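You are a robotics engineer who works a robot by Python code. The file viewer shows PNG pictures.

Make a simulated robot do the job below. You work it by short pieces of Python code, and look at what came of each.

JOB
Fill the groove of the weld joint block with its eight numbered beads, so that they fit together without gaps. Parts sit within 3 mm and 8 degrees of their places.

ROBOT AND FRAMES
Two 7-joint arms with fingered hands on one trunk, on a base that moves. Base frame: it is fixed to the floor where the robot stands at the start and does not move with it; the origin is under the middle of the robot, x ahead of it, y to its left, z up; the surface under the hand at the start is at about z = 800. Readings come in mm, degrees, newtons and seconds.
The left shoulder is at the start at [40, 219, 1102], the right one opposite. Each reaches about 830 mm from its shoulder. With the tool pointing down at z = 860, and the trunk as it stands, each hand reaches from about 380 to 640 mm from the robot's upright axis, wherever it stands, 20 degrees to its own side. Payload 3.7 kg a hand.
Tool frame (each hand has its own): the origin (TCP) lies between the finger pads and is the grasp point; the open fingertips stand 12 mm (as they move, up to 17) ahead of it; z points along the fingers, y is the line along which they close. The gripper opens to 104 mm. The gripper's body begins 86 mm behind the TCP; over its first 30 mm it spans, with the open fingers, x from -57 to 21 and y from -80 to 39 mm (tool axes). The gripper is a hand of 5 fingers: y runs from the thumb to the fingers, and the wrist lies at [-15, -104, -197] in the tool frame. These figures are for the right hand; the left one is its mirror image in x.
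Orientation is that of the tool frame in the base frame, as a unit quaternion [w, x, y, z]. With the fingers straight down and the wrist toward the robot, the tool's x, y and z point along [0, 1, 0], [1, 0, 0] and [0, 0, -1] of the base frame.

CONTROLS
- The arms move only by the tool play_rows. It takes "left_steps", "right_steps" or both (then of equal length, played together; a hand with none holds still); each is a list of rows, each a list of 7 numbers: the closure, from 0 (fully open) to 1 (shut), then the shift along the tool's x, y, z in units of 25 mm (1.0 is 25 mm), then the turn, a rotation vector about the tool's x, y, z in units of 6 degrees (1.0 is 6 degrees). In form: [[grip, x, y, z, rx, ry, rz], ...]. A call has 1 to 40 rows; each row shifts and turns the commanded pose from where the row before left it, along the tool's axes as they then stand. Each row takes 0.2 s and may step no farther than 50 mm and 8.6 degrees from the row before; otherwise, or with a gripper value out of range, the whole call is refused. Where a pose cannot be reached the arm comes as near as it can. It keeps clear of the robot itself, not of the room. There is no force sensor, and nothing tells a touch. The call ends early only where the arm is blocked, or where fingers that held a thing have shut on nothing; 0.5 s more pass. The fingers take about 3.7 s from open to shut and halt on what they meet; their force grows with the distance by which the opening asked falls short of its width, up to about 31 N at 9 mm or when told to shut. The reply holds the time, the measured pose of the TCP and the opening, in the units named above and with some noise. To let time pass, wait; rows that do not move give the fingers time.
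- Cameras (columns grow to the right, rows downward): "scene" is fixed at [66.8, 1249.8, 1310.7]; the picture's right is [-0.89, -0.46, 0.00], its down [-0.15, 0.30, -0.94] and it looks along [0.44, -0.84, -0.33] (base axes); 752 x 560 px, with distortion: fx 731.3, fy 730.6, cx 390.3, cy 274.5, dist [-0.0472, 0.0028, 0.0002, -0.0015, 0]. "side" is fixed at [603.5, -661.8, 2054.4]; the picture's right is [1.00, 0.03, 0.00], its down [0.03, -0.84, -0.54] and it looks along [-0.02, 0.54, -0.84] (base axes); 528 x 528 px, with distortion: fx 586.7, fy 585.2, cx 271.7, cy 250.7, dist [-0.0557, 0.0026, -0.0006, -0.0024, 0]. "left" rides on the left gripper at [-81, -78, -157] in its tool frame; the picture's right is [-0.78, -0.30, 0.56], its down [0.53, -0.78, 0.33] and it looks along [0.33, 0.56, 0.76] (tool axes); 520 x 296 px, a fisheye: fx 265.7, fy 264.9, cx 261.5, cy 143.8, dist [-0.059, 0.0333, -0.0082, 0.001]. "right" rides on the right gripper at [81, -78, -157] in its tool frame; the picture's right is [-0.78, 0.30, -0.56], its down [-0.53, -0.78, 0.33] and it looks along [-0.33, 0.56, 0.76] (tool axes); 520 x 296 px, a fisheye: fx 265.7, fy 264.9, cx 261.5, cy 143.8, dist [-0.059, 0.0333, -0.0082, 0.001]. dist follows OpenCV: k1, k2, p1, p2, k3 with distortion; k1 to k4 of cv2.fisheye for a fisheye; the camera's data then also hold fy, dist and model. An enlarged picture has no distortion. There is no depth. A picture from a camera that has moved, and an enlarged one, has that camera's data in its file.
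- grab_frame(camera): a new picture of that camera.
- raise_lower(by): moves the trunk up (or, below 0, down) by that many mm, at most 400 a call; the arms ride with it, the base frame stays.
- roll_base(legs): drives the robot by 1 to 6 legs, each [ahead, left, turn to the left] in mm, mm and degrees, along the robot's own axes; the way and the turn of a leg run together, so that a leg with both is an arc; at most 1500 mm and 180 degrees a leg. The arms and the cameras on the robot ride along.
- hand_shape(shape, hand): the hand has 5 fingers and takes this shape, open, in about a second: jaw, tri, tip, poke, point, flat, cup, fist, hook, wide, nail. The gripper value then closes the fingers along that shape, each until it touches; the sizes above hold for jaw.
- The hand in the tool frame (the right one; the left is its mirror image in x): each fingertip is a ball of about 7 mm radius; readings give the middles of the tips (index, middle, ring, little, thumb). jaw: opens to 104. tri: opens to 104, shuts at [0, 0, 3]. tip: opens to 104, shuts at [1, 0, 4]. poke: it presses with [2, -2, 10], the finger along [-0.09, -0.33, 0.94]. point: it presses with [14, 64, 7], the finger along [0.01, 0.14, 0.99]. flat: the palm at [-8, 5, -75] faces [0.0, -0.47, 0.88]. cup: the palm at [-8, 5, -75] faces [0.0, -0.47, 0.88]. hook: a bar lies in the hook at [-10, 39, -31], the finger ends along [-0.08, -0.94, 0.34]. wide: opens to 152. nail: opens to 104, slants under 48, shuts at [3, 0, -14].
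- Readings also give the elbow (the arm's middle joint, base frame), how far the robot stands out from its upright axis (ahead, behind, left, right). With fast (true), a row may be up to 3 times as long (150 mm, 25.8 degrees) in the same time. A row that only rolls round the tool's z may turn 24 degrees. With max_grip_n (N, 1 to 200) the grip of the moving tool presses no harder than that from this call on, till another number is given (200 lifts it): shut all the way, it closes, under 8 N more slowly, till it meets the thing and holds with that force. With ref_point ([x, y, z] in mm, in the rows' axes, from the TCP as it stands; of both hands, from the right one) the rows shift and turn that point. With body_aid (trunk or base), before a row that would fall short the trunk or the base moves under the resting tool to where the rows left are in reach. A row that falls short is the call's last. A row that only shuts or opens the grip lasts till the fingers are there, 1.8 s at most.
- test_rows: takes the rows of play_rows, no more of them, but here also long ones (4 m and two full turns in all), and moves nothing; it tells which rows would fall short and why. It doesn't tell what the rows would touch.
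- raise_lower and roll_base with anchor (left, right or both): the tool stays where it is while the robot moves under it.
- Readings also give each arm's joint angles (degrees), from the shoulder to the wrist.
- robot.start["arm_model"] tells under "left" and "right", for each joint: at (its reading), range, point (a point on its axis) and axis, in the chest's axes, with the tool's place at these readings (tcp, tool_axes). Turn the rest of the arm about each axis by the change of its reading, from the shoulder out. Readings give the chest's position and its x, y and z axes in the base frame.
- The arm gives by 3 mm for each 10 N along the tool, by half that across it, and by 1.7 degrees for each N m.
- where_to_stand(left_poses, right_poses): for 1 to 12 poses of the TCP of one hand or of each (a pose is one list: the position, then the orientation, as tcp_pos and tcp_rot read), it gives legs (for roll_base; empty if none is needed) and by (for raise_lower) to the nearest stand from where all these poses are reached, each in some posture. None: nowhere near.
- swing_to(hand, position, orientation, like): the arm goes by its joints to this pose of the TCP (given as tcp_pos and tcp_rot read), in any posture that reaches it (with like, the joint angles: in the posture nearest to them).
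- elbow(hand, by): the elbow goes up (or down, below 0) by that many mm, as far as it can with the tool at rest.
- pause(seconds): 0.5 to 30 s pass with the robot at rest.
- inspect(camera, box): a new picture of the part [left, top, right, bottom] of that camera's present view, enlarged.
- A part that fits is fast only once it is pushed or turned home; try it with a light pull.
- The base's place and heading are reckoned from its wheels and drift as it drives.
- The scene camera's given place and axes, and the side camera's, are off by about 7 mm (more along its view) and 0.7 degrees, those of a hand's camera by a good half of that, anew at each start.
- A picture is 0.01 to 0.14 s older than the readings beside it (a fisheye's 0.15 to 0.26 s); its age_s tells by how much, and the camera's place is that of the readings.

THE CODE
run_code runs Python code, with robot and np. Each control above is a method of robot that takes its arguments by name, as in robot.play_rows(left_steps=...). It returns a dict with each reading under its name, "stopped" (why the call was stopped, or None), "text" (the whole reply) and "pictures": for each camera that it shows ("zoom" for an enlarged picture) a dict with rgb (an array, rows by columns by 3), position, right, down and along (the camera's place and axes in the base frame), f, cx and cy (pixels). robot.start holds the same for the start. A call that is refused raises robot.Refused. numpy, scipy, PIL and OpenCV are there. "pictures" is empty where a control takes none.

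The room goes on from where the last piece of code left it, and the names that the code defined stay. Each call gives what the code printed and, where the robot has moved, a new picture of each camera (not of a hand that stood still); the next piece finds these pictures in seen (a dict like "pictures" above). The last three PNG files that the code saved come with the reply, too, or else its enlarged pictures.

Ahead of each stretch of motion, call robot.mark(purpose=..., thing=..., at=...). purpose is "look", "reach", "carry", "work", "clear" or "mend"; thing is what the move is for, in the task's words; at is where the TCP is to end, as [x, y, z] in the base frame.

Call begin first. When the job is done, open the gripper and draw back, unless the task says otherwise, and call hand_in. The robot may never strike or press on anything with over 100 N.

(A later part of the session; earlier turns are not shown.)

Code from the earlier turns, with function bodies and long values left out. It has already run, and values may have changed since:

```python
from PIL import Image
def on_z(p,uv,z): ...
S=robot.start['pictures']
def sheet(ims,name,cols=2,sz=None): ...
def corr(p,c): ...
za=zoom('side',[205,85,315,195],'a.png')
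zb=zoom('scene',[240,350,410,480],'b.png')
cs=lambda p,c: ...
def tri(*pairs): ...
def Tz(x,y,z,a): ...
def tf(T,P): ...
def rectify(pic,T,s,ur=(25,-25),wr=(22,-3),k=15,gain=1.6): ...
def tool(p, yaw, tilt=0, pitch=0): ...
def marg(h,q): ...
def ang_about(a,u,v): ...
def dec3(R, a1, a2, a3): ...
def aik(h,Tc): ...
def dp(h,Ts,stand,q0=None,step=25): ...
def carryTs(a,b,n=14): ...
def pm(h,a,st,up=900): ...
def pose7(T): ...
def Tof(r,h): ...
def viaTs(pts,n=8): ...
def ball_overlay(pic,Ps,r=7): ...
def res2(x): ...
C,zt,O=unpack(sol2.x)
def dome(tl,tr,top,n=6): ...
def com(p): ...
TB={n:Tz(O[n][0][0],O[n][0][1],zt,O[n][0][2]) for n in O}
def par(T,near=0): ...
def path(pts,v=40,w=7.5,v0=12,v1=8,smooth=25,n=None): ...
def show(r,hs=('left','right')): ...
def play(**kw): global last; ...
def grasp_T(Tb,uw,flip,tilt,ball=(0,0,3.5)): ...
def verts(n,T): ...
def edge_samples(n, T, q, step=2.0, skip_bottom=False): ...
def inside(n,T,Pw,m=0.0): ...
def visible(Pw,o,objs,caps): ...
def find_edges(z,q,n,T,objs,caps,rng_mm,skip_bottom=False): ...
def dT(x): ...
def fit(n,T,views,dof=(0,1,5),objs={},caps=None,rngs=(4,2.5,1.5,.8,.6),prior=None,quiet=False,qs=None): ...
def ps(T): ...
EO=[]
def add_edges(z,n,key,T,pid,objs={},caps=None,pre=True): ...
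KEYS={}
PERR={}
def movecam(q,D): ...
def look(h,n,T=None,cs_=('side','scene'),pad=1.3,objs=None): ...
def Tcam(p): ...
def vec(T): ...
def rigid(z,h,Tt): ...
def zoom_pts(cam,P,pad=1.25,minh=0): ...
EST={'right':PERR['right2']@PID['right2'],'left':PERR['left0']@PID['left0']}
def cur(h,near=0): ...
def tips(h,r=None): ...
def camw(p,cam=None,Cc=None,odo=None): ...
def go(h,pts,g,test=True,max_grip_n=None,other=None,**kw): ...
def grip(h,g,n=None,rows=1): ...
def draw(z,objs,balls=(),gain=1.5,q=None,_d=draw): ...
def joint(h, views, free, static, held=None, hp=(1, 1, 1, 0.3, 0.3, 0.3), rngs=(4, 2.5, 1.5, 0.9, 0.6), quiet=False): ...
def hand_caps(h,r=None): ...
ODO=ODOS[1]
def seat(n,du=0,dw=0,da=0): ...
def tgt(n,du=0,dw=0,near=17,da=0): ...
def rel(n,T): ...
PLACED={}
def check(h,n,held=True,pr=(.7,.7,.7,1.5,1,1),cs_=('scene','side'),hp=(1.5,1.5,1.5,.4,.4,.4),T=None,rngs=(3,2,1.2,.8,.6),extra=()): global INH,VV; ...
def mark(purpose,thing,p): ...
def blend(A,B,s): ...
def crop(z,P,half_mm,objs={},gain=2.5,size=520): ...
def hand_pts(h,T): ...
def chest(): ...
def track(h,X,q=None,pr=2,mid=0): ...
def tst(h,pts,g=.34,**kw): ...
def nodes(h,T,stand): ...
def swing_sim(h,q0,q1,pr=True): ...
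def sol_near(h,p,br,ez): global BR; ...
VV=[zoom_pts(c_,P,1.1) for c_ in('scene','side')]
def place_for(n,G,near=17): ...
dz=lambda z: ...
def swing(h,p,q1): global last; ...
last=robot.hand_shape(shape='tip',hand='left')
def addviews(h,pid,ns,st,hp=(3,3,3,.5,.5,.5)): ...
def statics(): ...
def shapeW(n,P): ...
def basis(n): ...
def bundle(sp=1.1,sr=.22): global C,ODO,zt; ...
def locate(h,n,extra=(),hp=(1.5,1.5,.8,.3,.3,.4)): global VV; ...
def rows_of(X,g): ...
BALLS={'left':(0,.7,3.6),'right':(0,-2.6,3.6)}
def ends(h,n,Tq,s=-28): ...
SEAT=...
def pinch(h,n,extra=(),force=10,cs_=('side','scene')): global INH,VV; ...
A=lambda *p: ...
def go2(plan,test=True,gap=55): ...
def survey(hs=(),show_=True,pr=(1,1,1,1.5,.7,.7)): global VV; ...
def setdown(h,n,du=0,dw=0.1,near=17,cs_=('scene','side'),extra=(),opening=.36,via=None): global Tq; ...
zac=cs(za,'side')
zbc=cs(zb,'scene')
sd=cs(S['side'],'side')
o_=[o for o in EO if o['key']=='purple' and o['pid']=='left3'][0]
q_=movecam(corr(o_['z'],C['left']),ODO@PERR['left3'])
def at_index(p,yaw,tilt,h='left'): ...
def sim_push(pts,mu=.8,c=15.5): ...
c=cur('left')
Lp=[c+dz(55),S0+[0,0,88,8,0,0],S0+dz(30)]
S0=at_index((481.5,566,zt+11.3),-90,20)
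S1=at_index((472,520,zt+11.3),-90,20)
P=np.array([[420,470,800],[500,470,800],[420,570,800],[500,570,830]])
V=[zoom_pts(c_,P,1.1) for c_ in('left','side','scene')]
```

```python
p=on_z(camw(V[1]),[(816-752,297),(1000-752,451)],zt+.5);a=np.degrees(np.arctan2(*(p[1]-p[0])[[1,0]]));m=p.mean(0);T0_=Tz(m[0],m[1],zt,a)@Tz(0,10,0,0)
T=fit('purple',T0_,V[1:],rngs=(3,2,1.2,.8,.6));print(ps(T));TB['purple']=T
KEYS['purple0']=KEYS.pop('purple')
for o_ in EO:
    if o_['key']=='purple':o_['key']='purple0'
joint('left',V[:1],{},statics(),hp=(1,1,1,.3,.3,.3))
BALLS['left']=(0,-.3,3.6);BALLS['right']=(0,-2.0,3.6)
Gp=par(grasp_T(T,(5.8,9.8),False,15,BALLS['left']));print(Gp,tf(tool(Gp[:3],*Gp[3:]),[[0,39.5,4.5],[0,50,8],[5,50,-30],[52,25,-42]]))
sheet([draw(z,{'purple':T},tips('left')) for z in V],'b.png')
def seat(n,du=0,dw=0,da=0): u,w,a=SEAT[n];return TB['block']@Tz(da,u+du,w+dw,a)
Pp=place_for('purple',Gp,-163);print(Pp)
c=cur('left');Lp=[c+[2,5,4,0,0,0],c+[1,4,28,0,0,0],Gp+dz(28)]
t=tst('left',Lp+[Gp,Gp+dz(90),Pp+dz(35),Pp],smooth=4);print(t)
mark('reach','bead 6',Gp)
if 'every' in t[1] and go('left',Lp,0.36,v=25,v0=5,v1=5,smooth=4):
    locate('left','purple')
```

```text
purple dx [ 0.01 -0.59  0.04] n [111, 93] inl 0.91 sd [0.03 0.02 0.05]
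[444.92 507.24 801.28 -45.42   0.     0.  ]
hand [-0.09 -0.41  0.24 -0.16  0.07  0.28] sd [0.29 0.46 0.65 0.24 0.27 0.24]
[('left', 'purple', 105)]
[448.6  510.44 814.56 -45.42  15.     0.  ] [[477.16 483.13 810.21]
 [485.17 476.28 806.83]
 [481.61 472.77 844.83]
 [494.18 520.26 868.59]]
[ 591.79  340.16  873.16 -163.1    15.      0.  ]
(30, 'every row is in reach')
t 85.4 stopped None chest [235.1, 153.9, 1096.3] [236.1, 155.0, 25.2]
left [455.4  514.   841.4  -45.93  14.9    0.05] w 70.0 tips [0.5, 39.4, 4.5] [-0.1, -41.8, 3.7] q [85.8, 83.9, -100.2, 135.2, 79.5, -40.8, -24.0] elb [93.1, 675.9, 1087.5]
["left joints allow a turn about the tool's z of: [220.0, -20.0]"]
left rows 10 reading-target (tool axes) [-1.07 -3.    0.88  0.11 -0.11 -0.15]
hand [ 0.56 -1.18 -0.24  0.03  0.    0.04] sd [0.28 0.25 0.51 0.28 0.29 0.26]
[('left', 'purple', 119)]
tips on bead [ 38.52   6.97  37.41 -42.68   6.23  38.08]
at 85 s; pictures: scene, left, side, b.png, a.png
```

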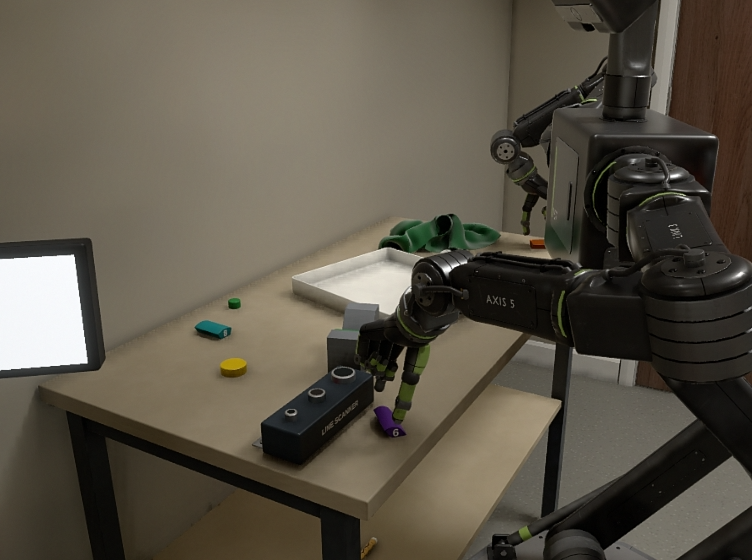

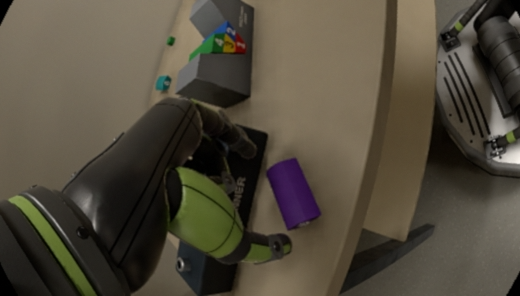

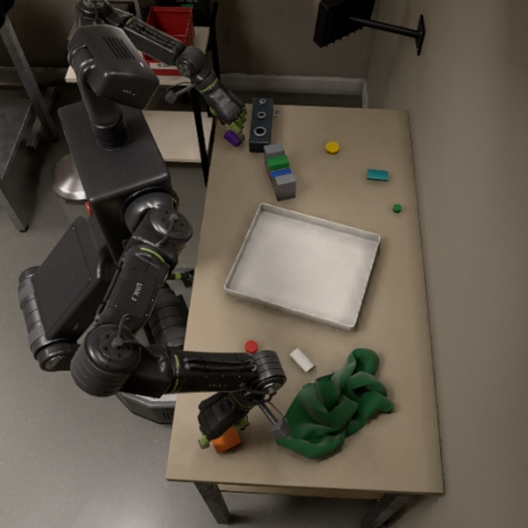

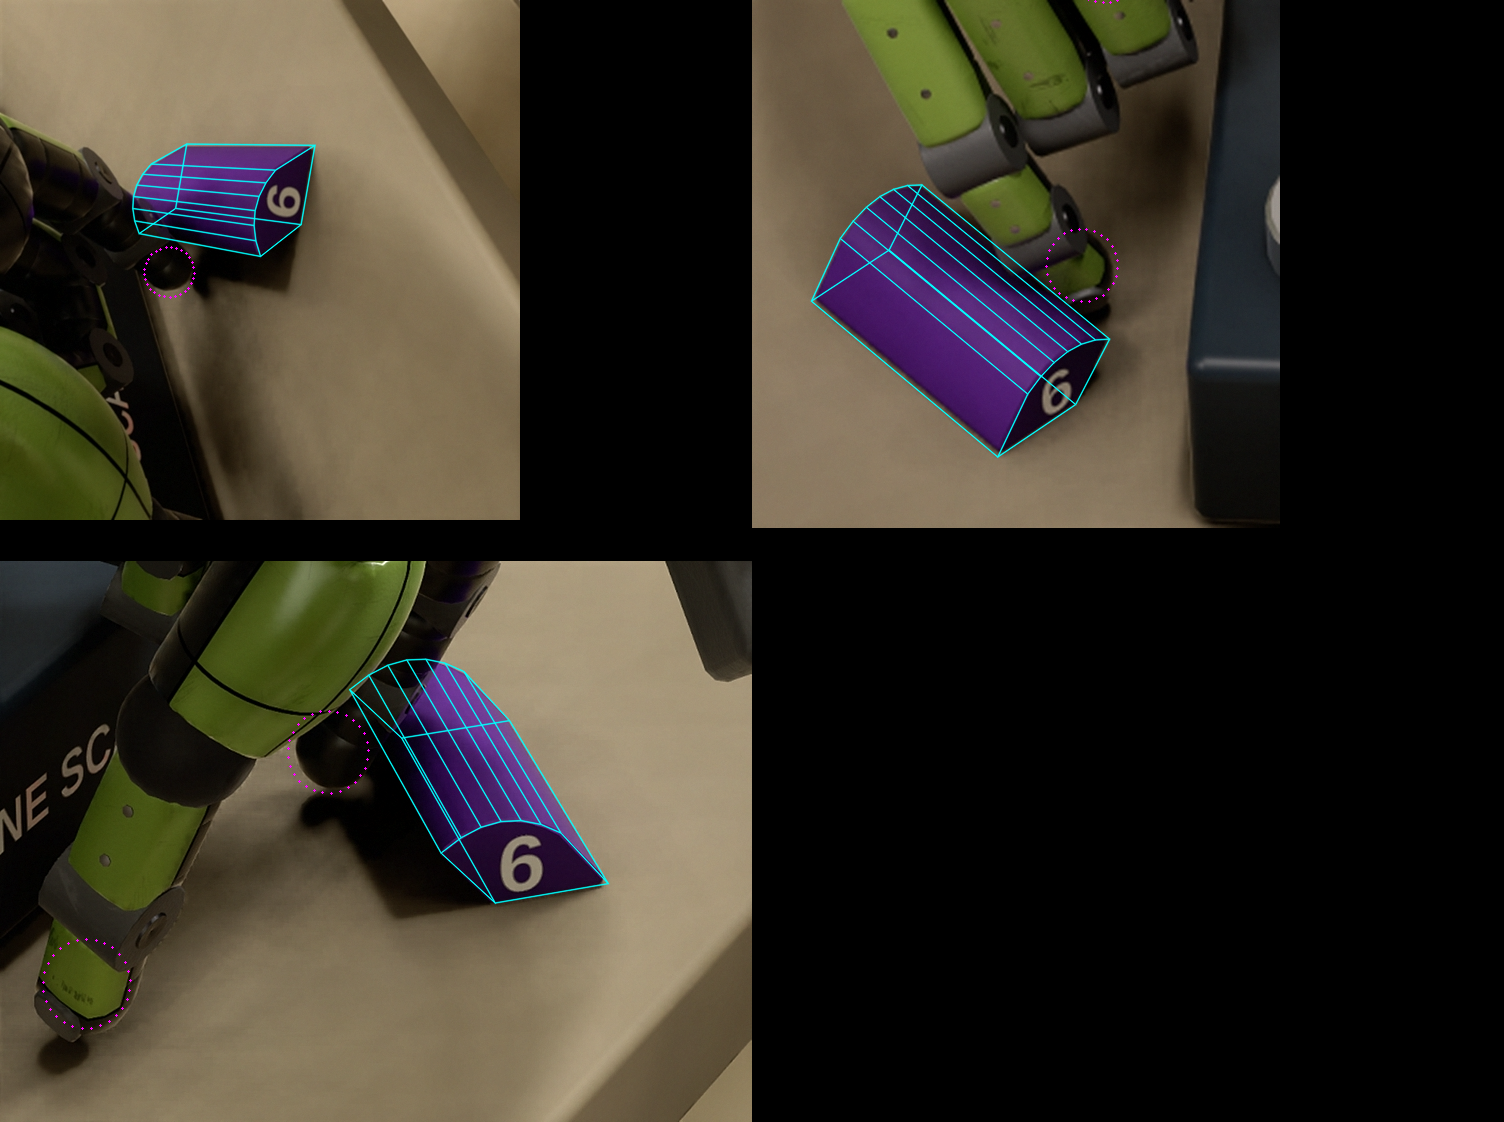

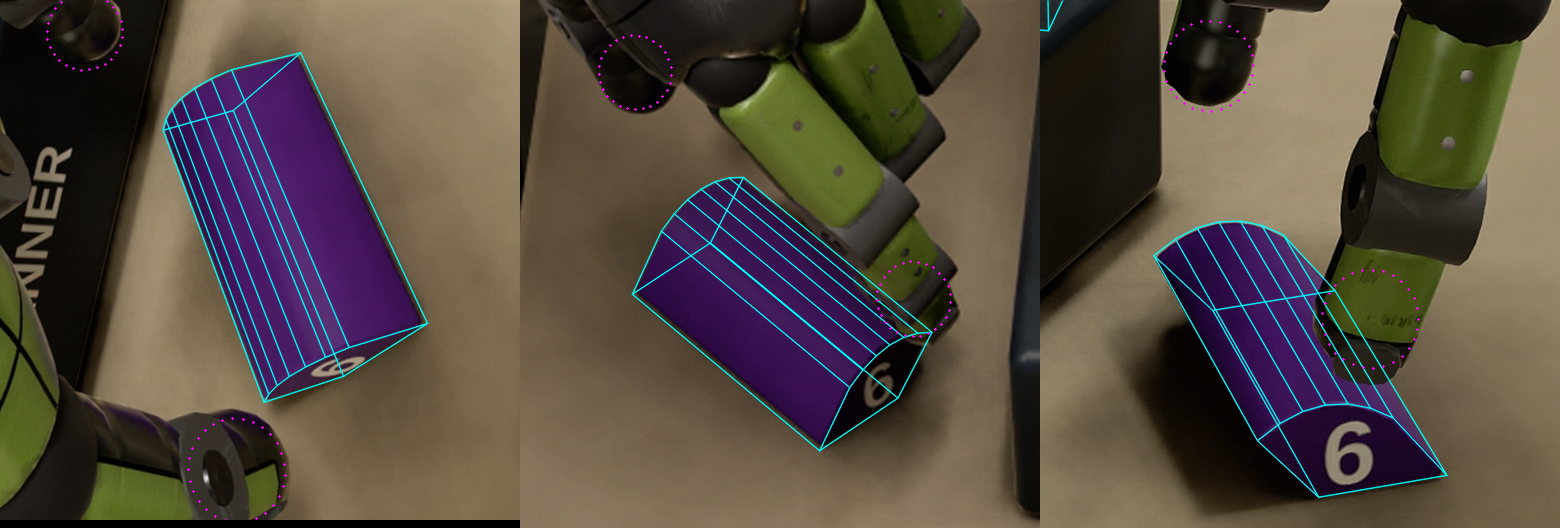

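```python
o=survey(('left',))
for n in PLACED:PLACED[n]=o[n]
Image.fromarray(rectify(camw(VV[2]),TB['block'],-27.5,(50,-50),(80,5),10,gain=2.2)).save('c.png')
e0=par(EST['right'],-150);EST['right']=ODO@Tof(last,'right');b=locate('right','orange',hp=(2,2,2,.3,.3,.4));print(e0,par(EST['right'],-150))
Go=par(grasp_T(TB['orange'],(0,10),False,0,BALLS['right']),-150)
mark('reach','bead 5',Go)
if go('right',[Go],0.36,v=10,v0=8,v1=4):
    b=locate('right','orange',hp=(1,1,.6,.2,.2,.3))
```

```text
bead 1 [ 0.2  -0.12  0.01 -0.04 -0.13 -0.1 ]
bead 2 [ 0.9   0.2  -0.08  0.43 -0.13  0.05]
bead 3 [ 1.4  -0.54 -0.28  1.13  0.27  0.07]
bead 4 [ 0.66 -0.3  -0.16  0.28 -0.07 -0.09]
hand [-2.33 -0.44 -1.27 -0.02 -0.02  0.03] sd [0.22 0.26 0.55 0.28 0.28 0.23]
[('right', 'orange', 123)]
tips on bead [ 41.    -2.07  37.67 -40.19  -2.87  38.47]
[ 489.55 -342.66  842.02 -150.98   -0.03    0.03] [ 488.57 -339.69  842.9  -150.7    -0.1     0.07]
t 86.7 stopped None chest [235.2, 153.9, 1096.3] [236.1, 155.0, 25.1]
right [ 490.8  -343.9   813.8  -152.01   -0.02    0.26] w 66.3 tips [0.0, 39.7, 3.9] [-0.1, -41.5, 3.2] q [56.7, 126.7, -95.4, 119.8, 85.2, -88.6, 171.1] elb [346.1, -327.9, 1191.3]
["right joints allow a turn about the tool's z of: [0.0, -120.0]"]
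right rows 4 reading-target (tool axes) [ 3.94 -0.38  1.25  0.24 -0.04  0.14]
hand [-0.55 -0.74 -0.04  0.   -0.01 -0.  ] sd [0.19 0.24 0.41 0.19 0.19 0.22]
[('right', 'orange', 105)]
tips on bead [ 40.96  -0.55   9.74 -40.24  -0.66  10.44]
at 87 s; pictures: scene, right, side, b.png, c.png, a.png
```

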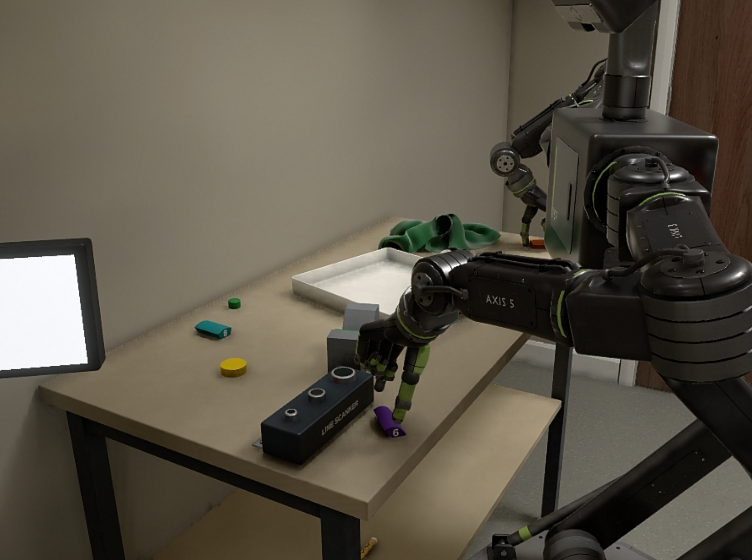

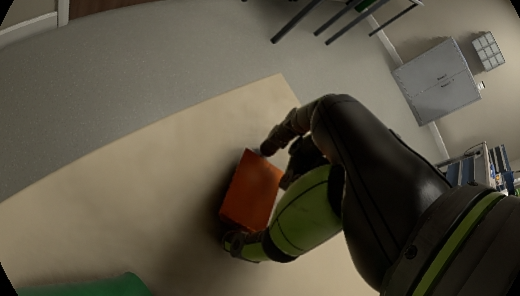

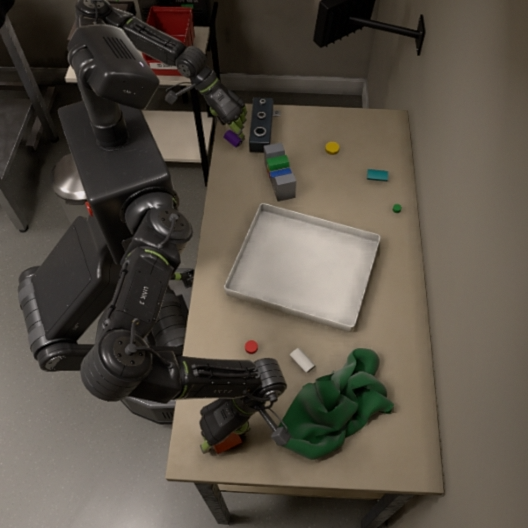

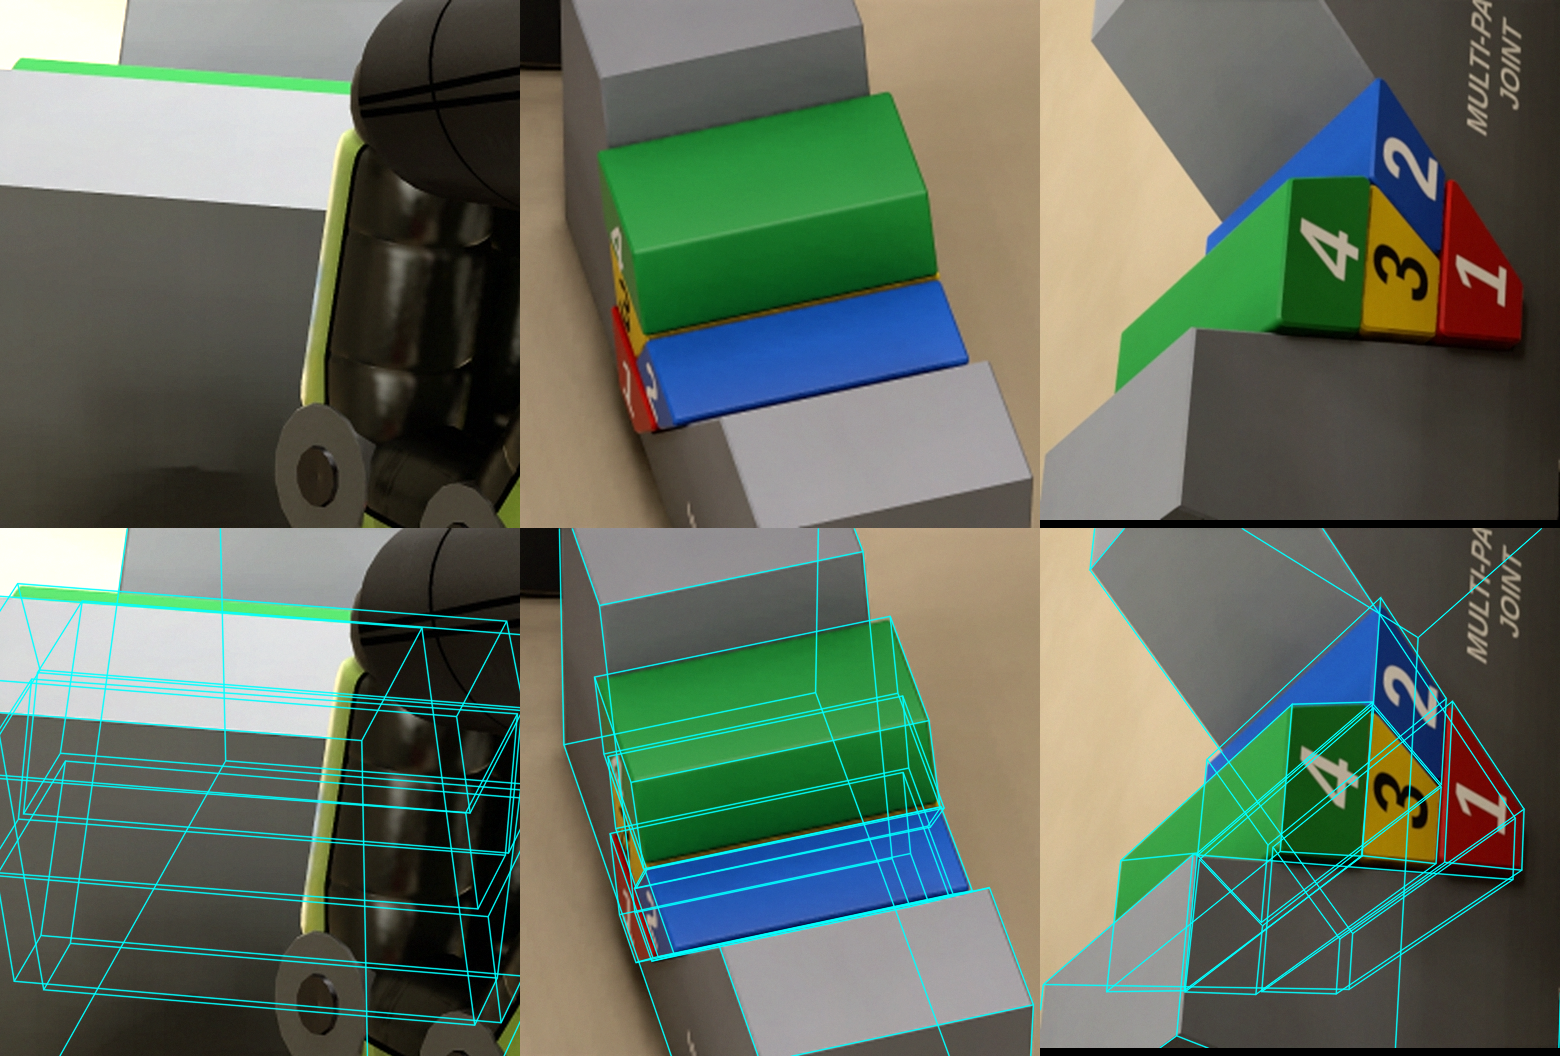

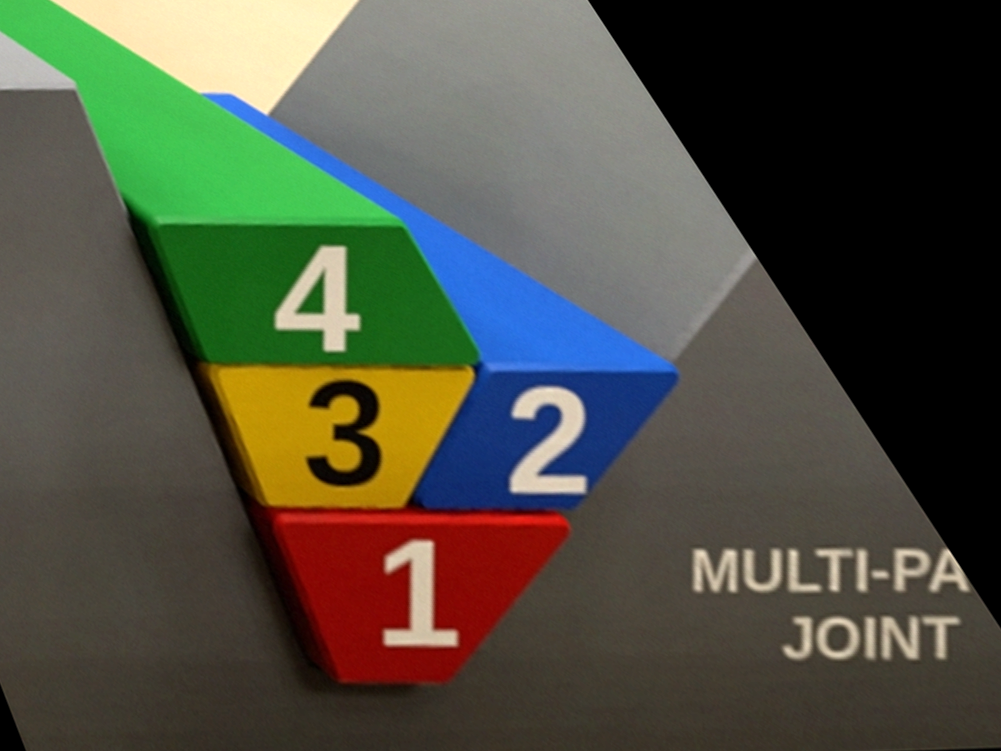

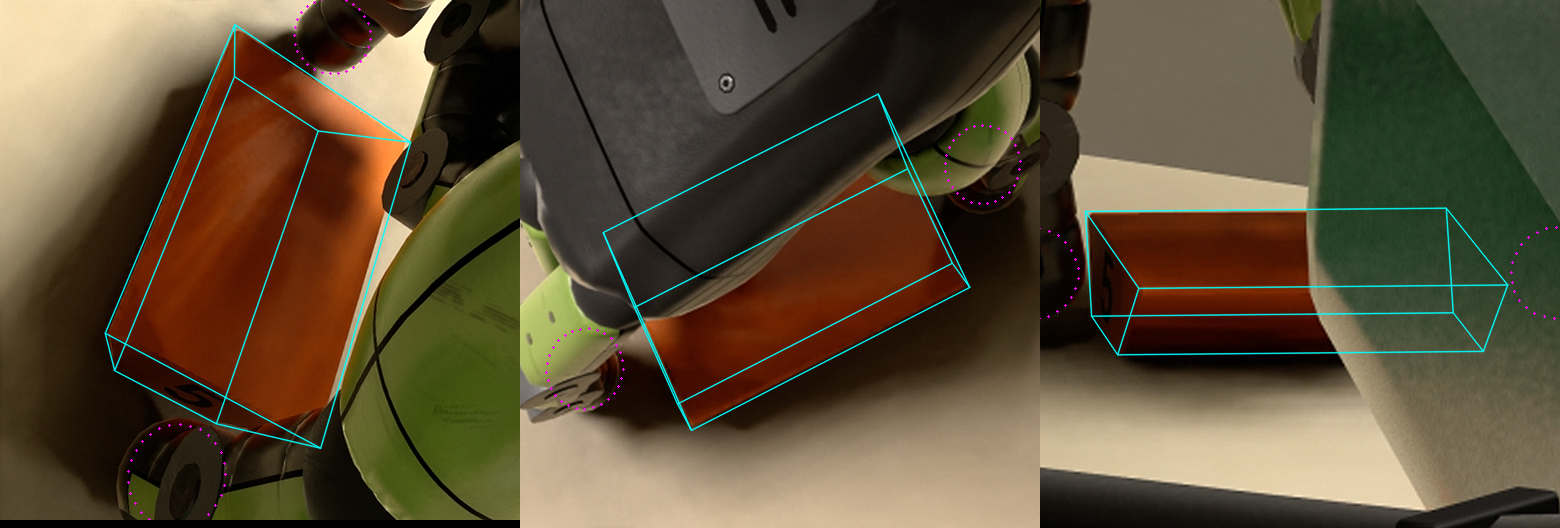

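```python
if pinch('right','orange'):
    c=cur('right',-150);mark('carry','bead 5',tgt('orange'))
    pts=[c+dz(70),A(620,-335,905,-105,0),A(780,-140,912,-45,0),A(780,150,912,0,0),tgt('orange',-1,55),tgt('orange',-1,10)]
    if go('right',pts,1,v0=5,v=42,w=8,v1=5,smooth=13):
        Tq=check('right','orange',cs_=('left','scene'),rngs=(4,3,2,1.2,.8,.6))
```

```text
t 88.9 stopped None chest [235.1, 154.1, 1096.3] [236.1, 155.0, 25.1]
right [ 491.1  -344.8   814.7  -152.01    0.04    0.16] w 49.3 tips [-0.2, 30.3, 4.1] [0.3, -33.4, 3.4] q [56.6, 126.5, -95.3, 119.6, 85.3, -88.7, 171.1] elb [349.8, -330.0, 1191.2]
["right joints allow a turn about the tool's z of: [0.0, -120.0]"]
hand [ 0.66  0.18  0.13 -0.01 -0.02  0.01] sd [0.19 0.27 0.39 0.19 0.19 0.18]
orange [ 0.19  0.02  0.04 -0.05  0.05 -0.41] sd [0.19 0.1  0.13 0.37 0.35 0.24]
[('right', 'orange', 83), ('side', 'orange', 42), ('scene', 'orange', 56)]
tips on bead [ 31.55   0.11   9.4  -32.16   0.17  10.03]
t 96.8 stopped None chest [236.1, 158.1, 1094.8] [236.1, 155.0, 25.2]
right [600.6  351.9  865.1   16.42   0.     0.  ] w 49.2 tips [-0.2, 30.3, 4.1] [0.3, -33.4, 3.4] q [89.7, 12.2, -96.1, 115.2, 52.5, -98.7, 111.1] elb [672.1, 64.1, 1094.1]
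["right joints allow a turn about the tool's z of: [90.0, -250.0]"]
right rows 34 reading-target (tool axes) [-4.67  2.94  3.11  0.08  0.    0.2 ]
hand [ 1.49  2.02 -0.79 -0.13 -0.31 -0.03] sd [0.07 0.1  0.2  0.11 0.14 0.05]
orange [-0.32 -0.17  0.09 -0.04  0.24  0.65] sd [0.17 0.14 0.25 0.29 0.32 0.25]
[('right', 'block', 129), ('right', 'teal', 54), ('right', 'red', 42), ('right', 'blue', 68), ('right', 'yellow', 39), ('right', 'green', 175), ('right', 'orange', 82), ('right', 'block', 40), ('right', 'red', 27), ('right', 'blue', 49), ('right', 'yellow', 27), ('right', 'green', 140), ('right', 'orange', 82), ('left', 'block', 80), ('left', 'teal', 42), ('left', 'red', 31), ('left', 'blue', 35), ('left', 'yellow', 33), ('left', 'green', 55), ('left', 'orange', 92), ('scene', 'block', 96), ('scene', 'green', 24), ('scene', 'orange', 92)]
tips on bead [ 31.86  -0.08   9.44 -31.84   0.7    9.81]
REL (a,u,w, roll,pitch,yaw) [ 4.66 -4.35  7.77 -0.35  0.19  0.47]
at 97 s; pictures: scene, right, side, c.png, a.png
```

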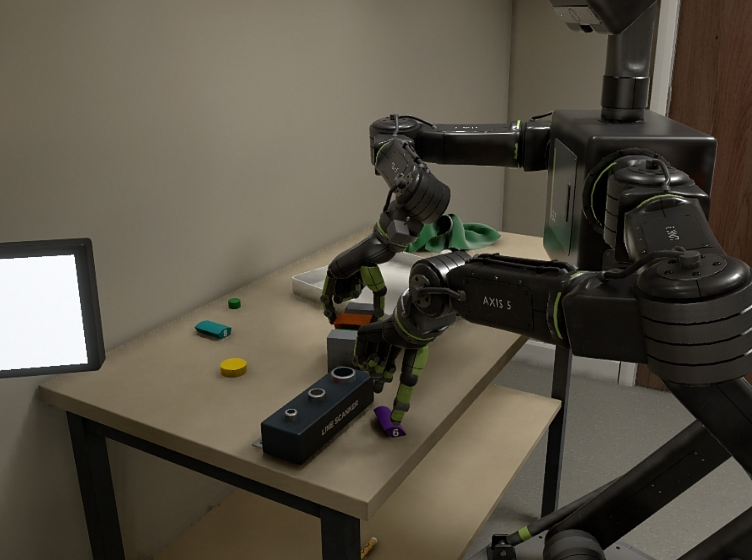

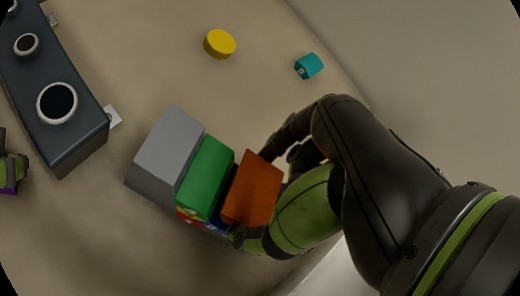

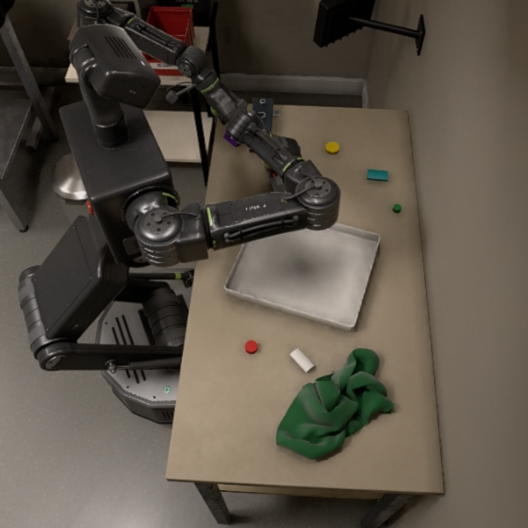

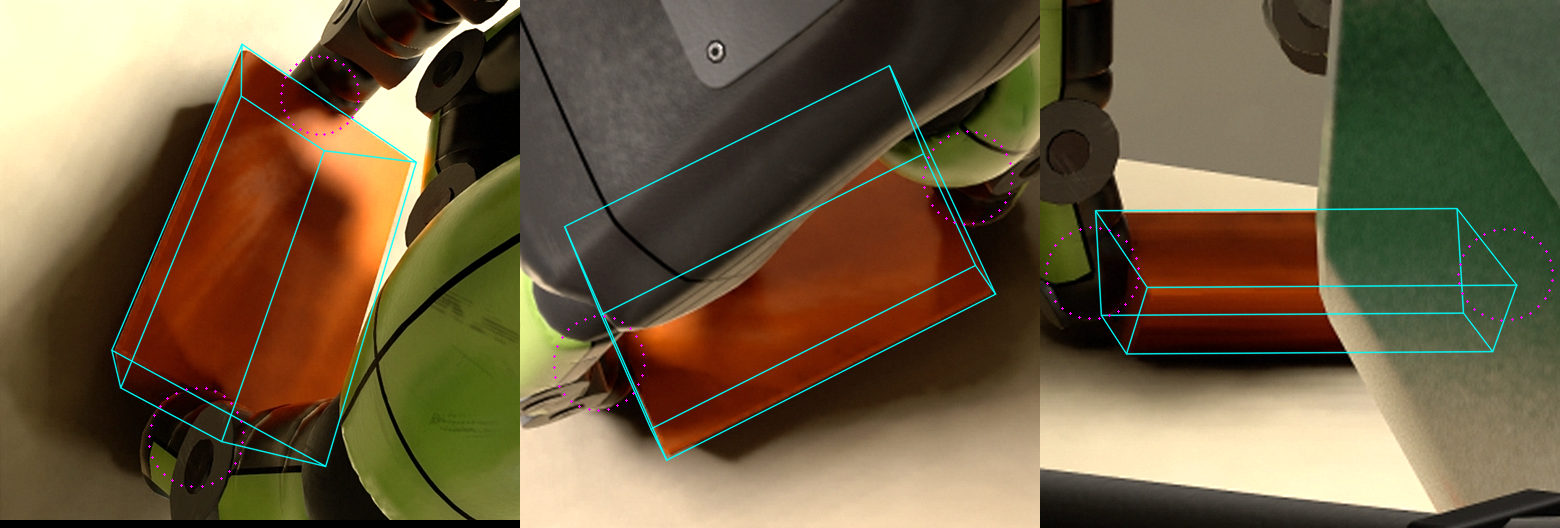

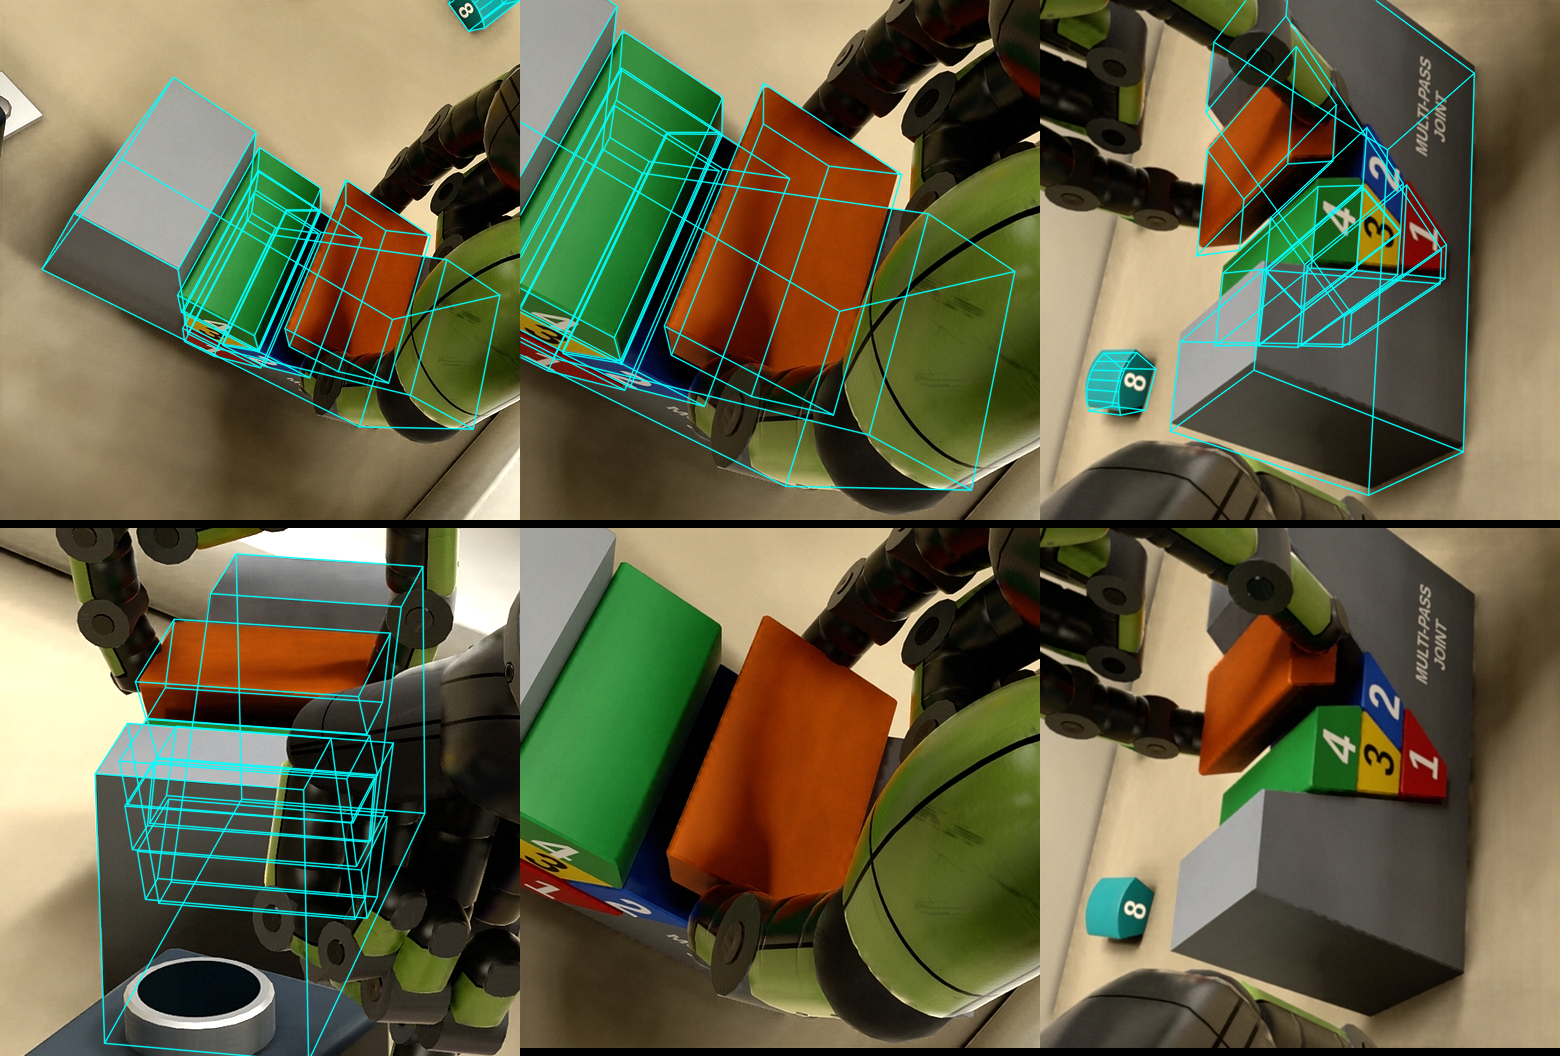

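```python
Tq=check('right','orange',cs_=('scene',),extra=['teal'])
SEAT['orange']=(-10.9,43.2,0)
setdown('right','orange',via=(-1,5.5),dw=0.1,cs_=('scene',),extra=['teal'])
```

```text
hand [-0.    0.12  0.07  0.08 -0.03 -0.05] sd [0.07 0.08 0.19 0.05 0.13 0.03]
orange [-0.02 -0.03  0.02 -0.16  0.01  0.04] sd [0.18 0.15 0.26 0.33 0.39 0.28]
[('right', 'block', 126), ('right', 'teal', 39), ('right', 'red', 40), ('right', 'blue', 62), ('right', 'yellow', 39), ('right', 'green', 168), ('right', 'orange', 82), ('right', 'block', 43), ('right', 'red', 21), ('right', 'blue', 58), ('right', 'yellow', 27), ('right', 'green', 142), ('right', 'orange', 82), ('scene', 'block', 97), ('scene', 'green', 24), ('scene', 'orange', 82), ('right', 'teal', 122)]
tips on bead [ 31.89  -0.07   9.42 -31.81   0.74   9.78]
REL (a,u,w, roll,pitch,yaw) [ 4.76 -4.39  7.72 -0.53  0.28  0.56]
t 97.9 stopped None chest [235.8, 158.2, 1094.8] [236.1, 155.0, 25.2]
right [594.3  356.1  859.5   16.01   0.44  -0.39] w 49.2 tips [-0.2, 30.3, 4.1] [0.3, -33.4, 3.4] q [88.7, 11.1, -96.7, 115.3, 51.3, -99.2, 112.9] elb [668.0, 71.0, 1088.2]
["right joints allow a turn about the tool's z of: [70.0, -260.0]"]
right rows 3 reading-target (tool axes) [-0.23 -2.22 -1.51 -0.06  0.24 -0.07]
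hand [-0.99 -0.93 -1.17 -0.16 -0.02  0.03] sd [0.07 0.09 0.21 0.06 0.13 0.03]
orange [ 0.32  0.   -0.13 -0.92 -0.14 -0.15] sd [0.17 0.16 0.29 0.34 0.38 0.26]
[('right', 'block', 120), ('right', 'teal', 44), ('right', 'red', 43), ('right', 'blue', 19), ('right', 'yellow', 40), ('right', 'green', 133), ('right', 'orange', 83), ('right', 'block', 36), ('right', 'red', 37), ('right', 'blue', 19), ('right', 'yellow', 41), ('right', 'green', 139), ('right', 'orange', 83), ('scene', 'block', 95), ('scene', 'green', 24), ('scene', 'orange', 61), ('right', 'teal', 122)]
tips on bead [ 31.57  -0.02   9.48 -32.13   0.62  10.  ]
REL (a,u,w, roll,pitch,yaw) [-0.61 -0.99  1.13 -0.94 -0.29 -0.19]
t 99.2 stopped None chest [236.1, 158.0, 1094.8] [236.1, 155.0, 25.1]
right [594.6  354.3  858.5   15.94   0.18  -0.44] w 68.6 tips [-0.3, 40.8, 4.1] [0.9, -40.9, 2.9] q [88.6, 11.1, -96.8, 115.3, 51.2, -99.2, 113.0] elb [664.6, 70.0, 1086.3]
["right joints allow a turn about the tool's z of: [70.0, -260.0]"]
hand [-0.79 -0.05  0.91  0.1  -0.14  0.01] sd [0.07 0.09 0.23 0.06 0.13 0.03]
orange [ 0.06  1.34 -1.1   1.55  0.25  0.19] sd [0.14 0.16 0.19 0.31 0.37 0.25]
[('right', 'block', 108), ('right', 'teal', 46), ('right', 'red', 43), ('right', 'blue', 21), ('right', 'yellow', 40), ('right', 'green', 125), ('right', 'orange', 108), ('right', 'block', 30), ('right', 'red', 42), ('right', 'blue', 23), ('right', 'yellow', 41), ('right', 'green', 126), ('right', 'orange', 109), ('scene', 'block', 94), ('scene', 'green', 24), ('scene', 'orange', 72), ('right', 'teal', 122)]
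REL (a,u,w, roll,pitch,yaw) [-0.54  0.34  0.01  0.61 -0.04  0.01]
at 99 s; pictures: scene, right, side, a.png, b.png
```

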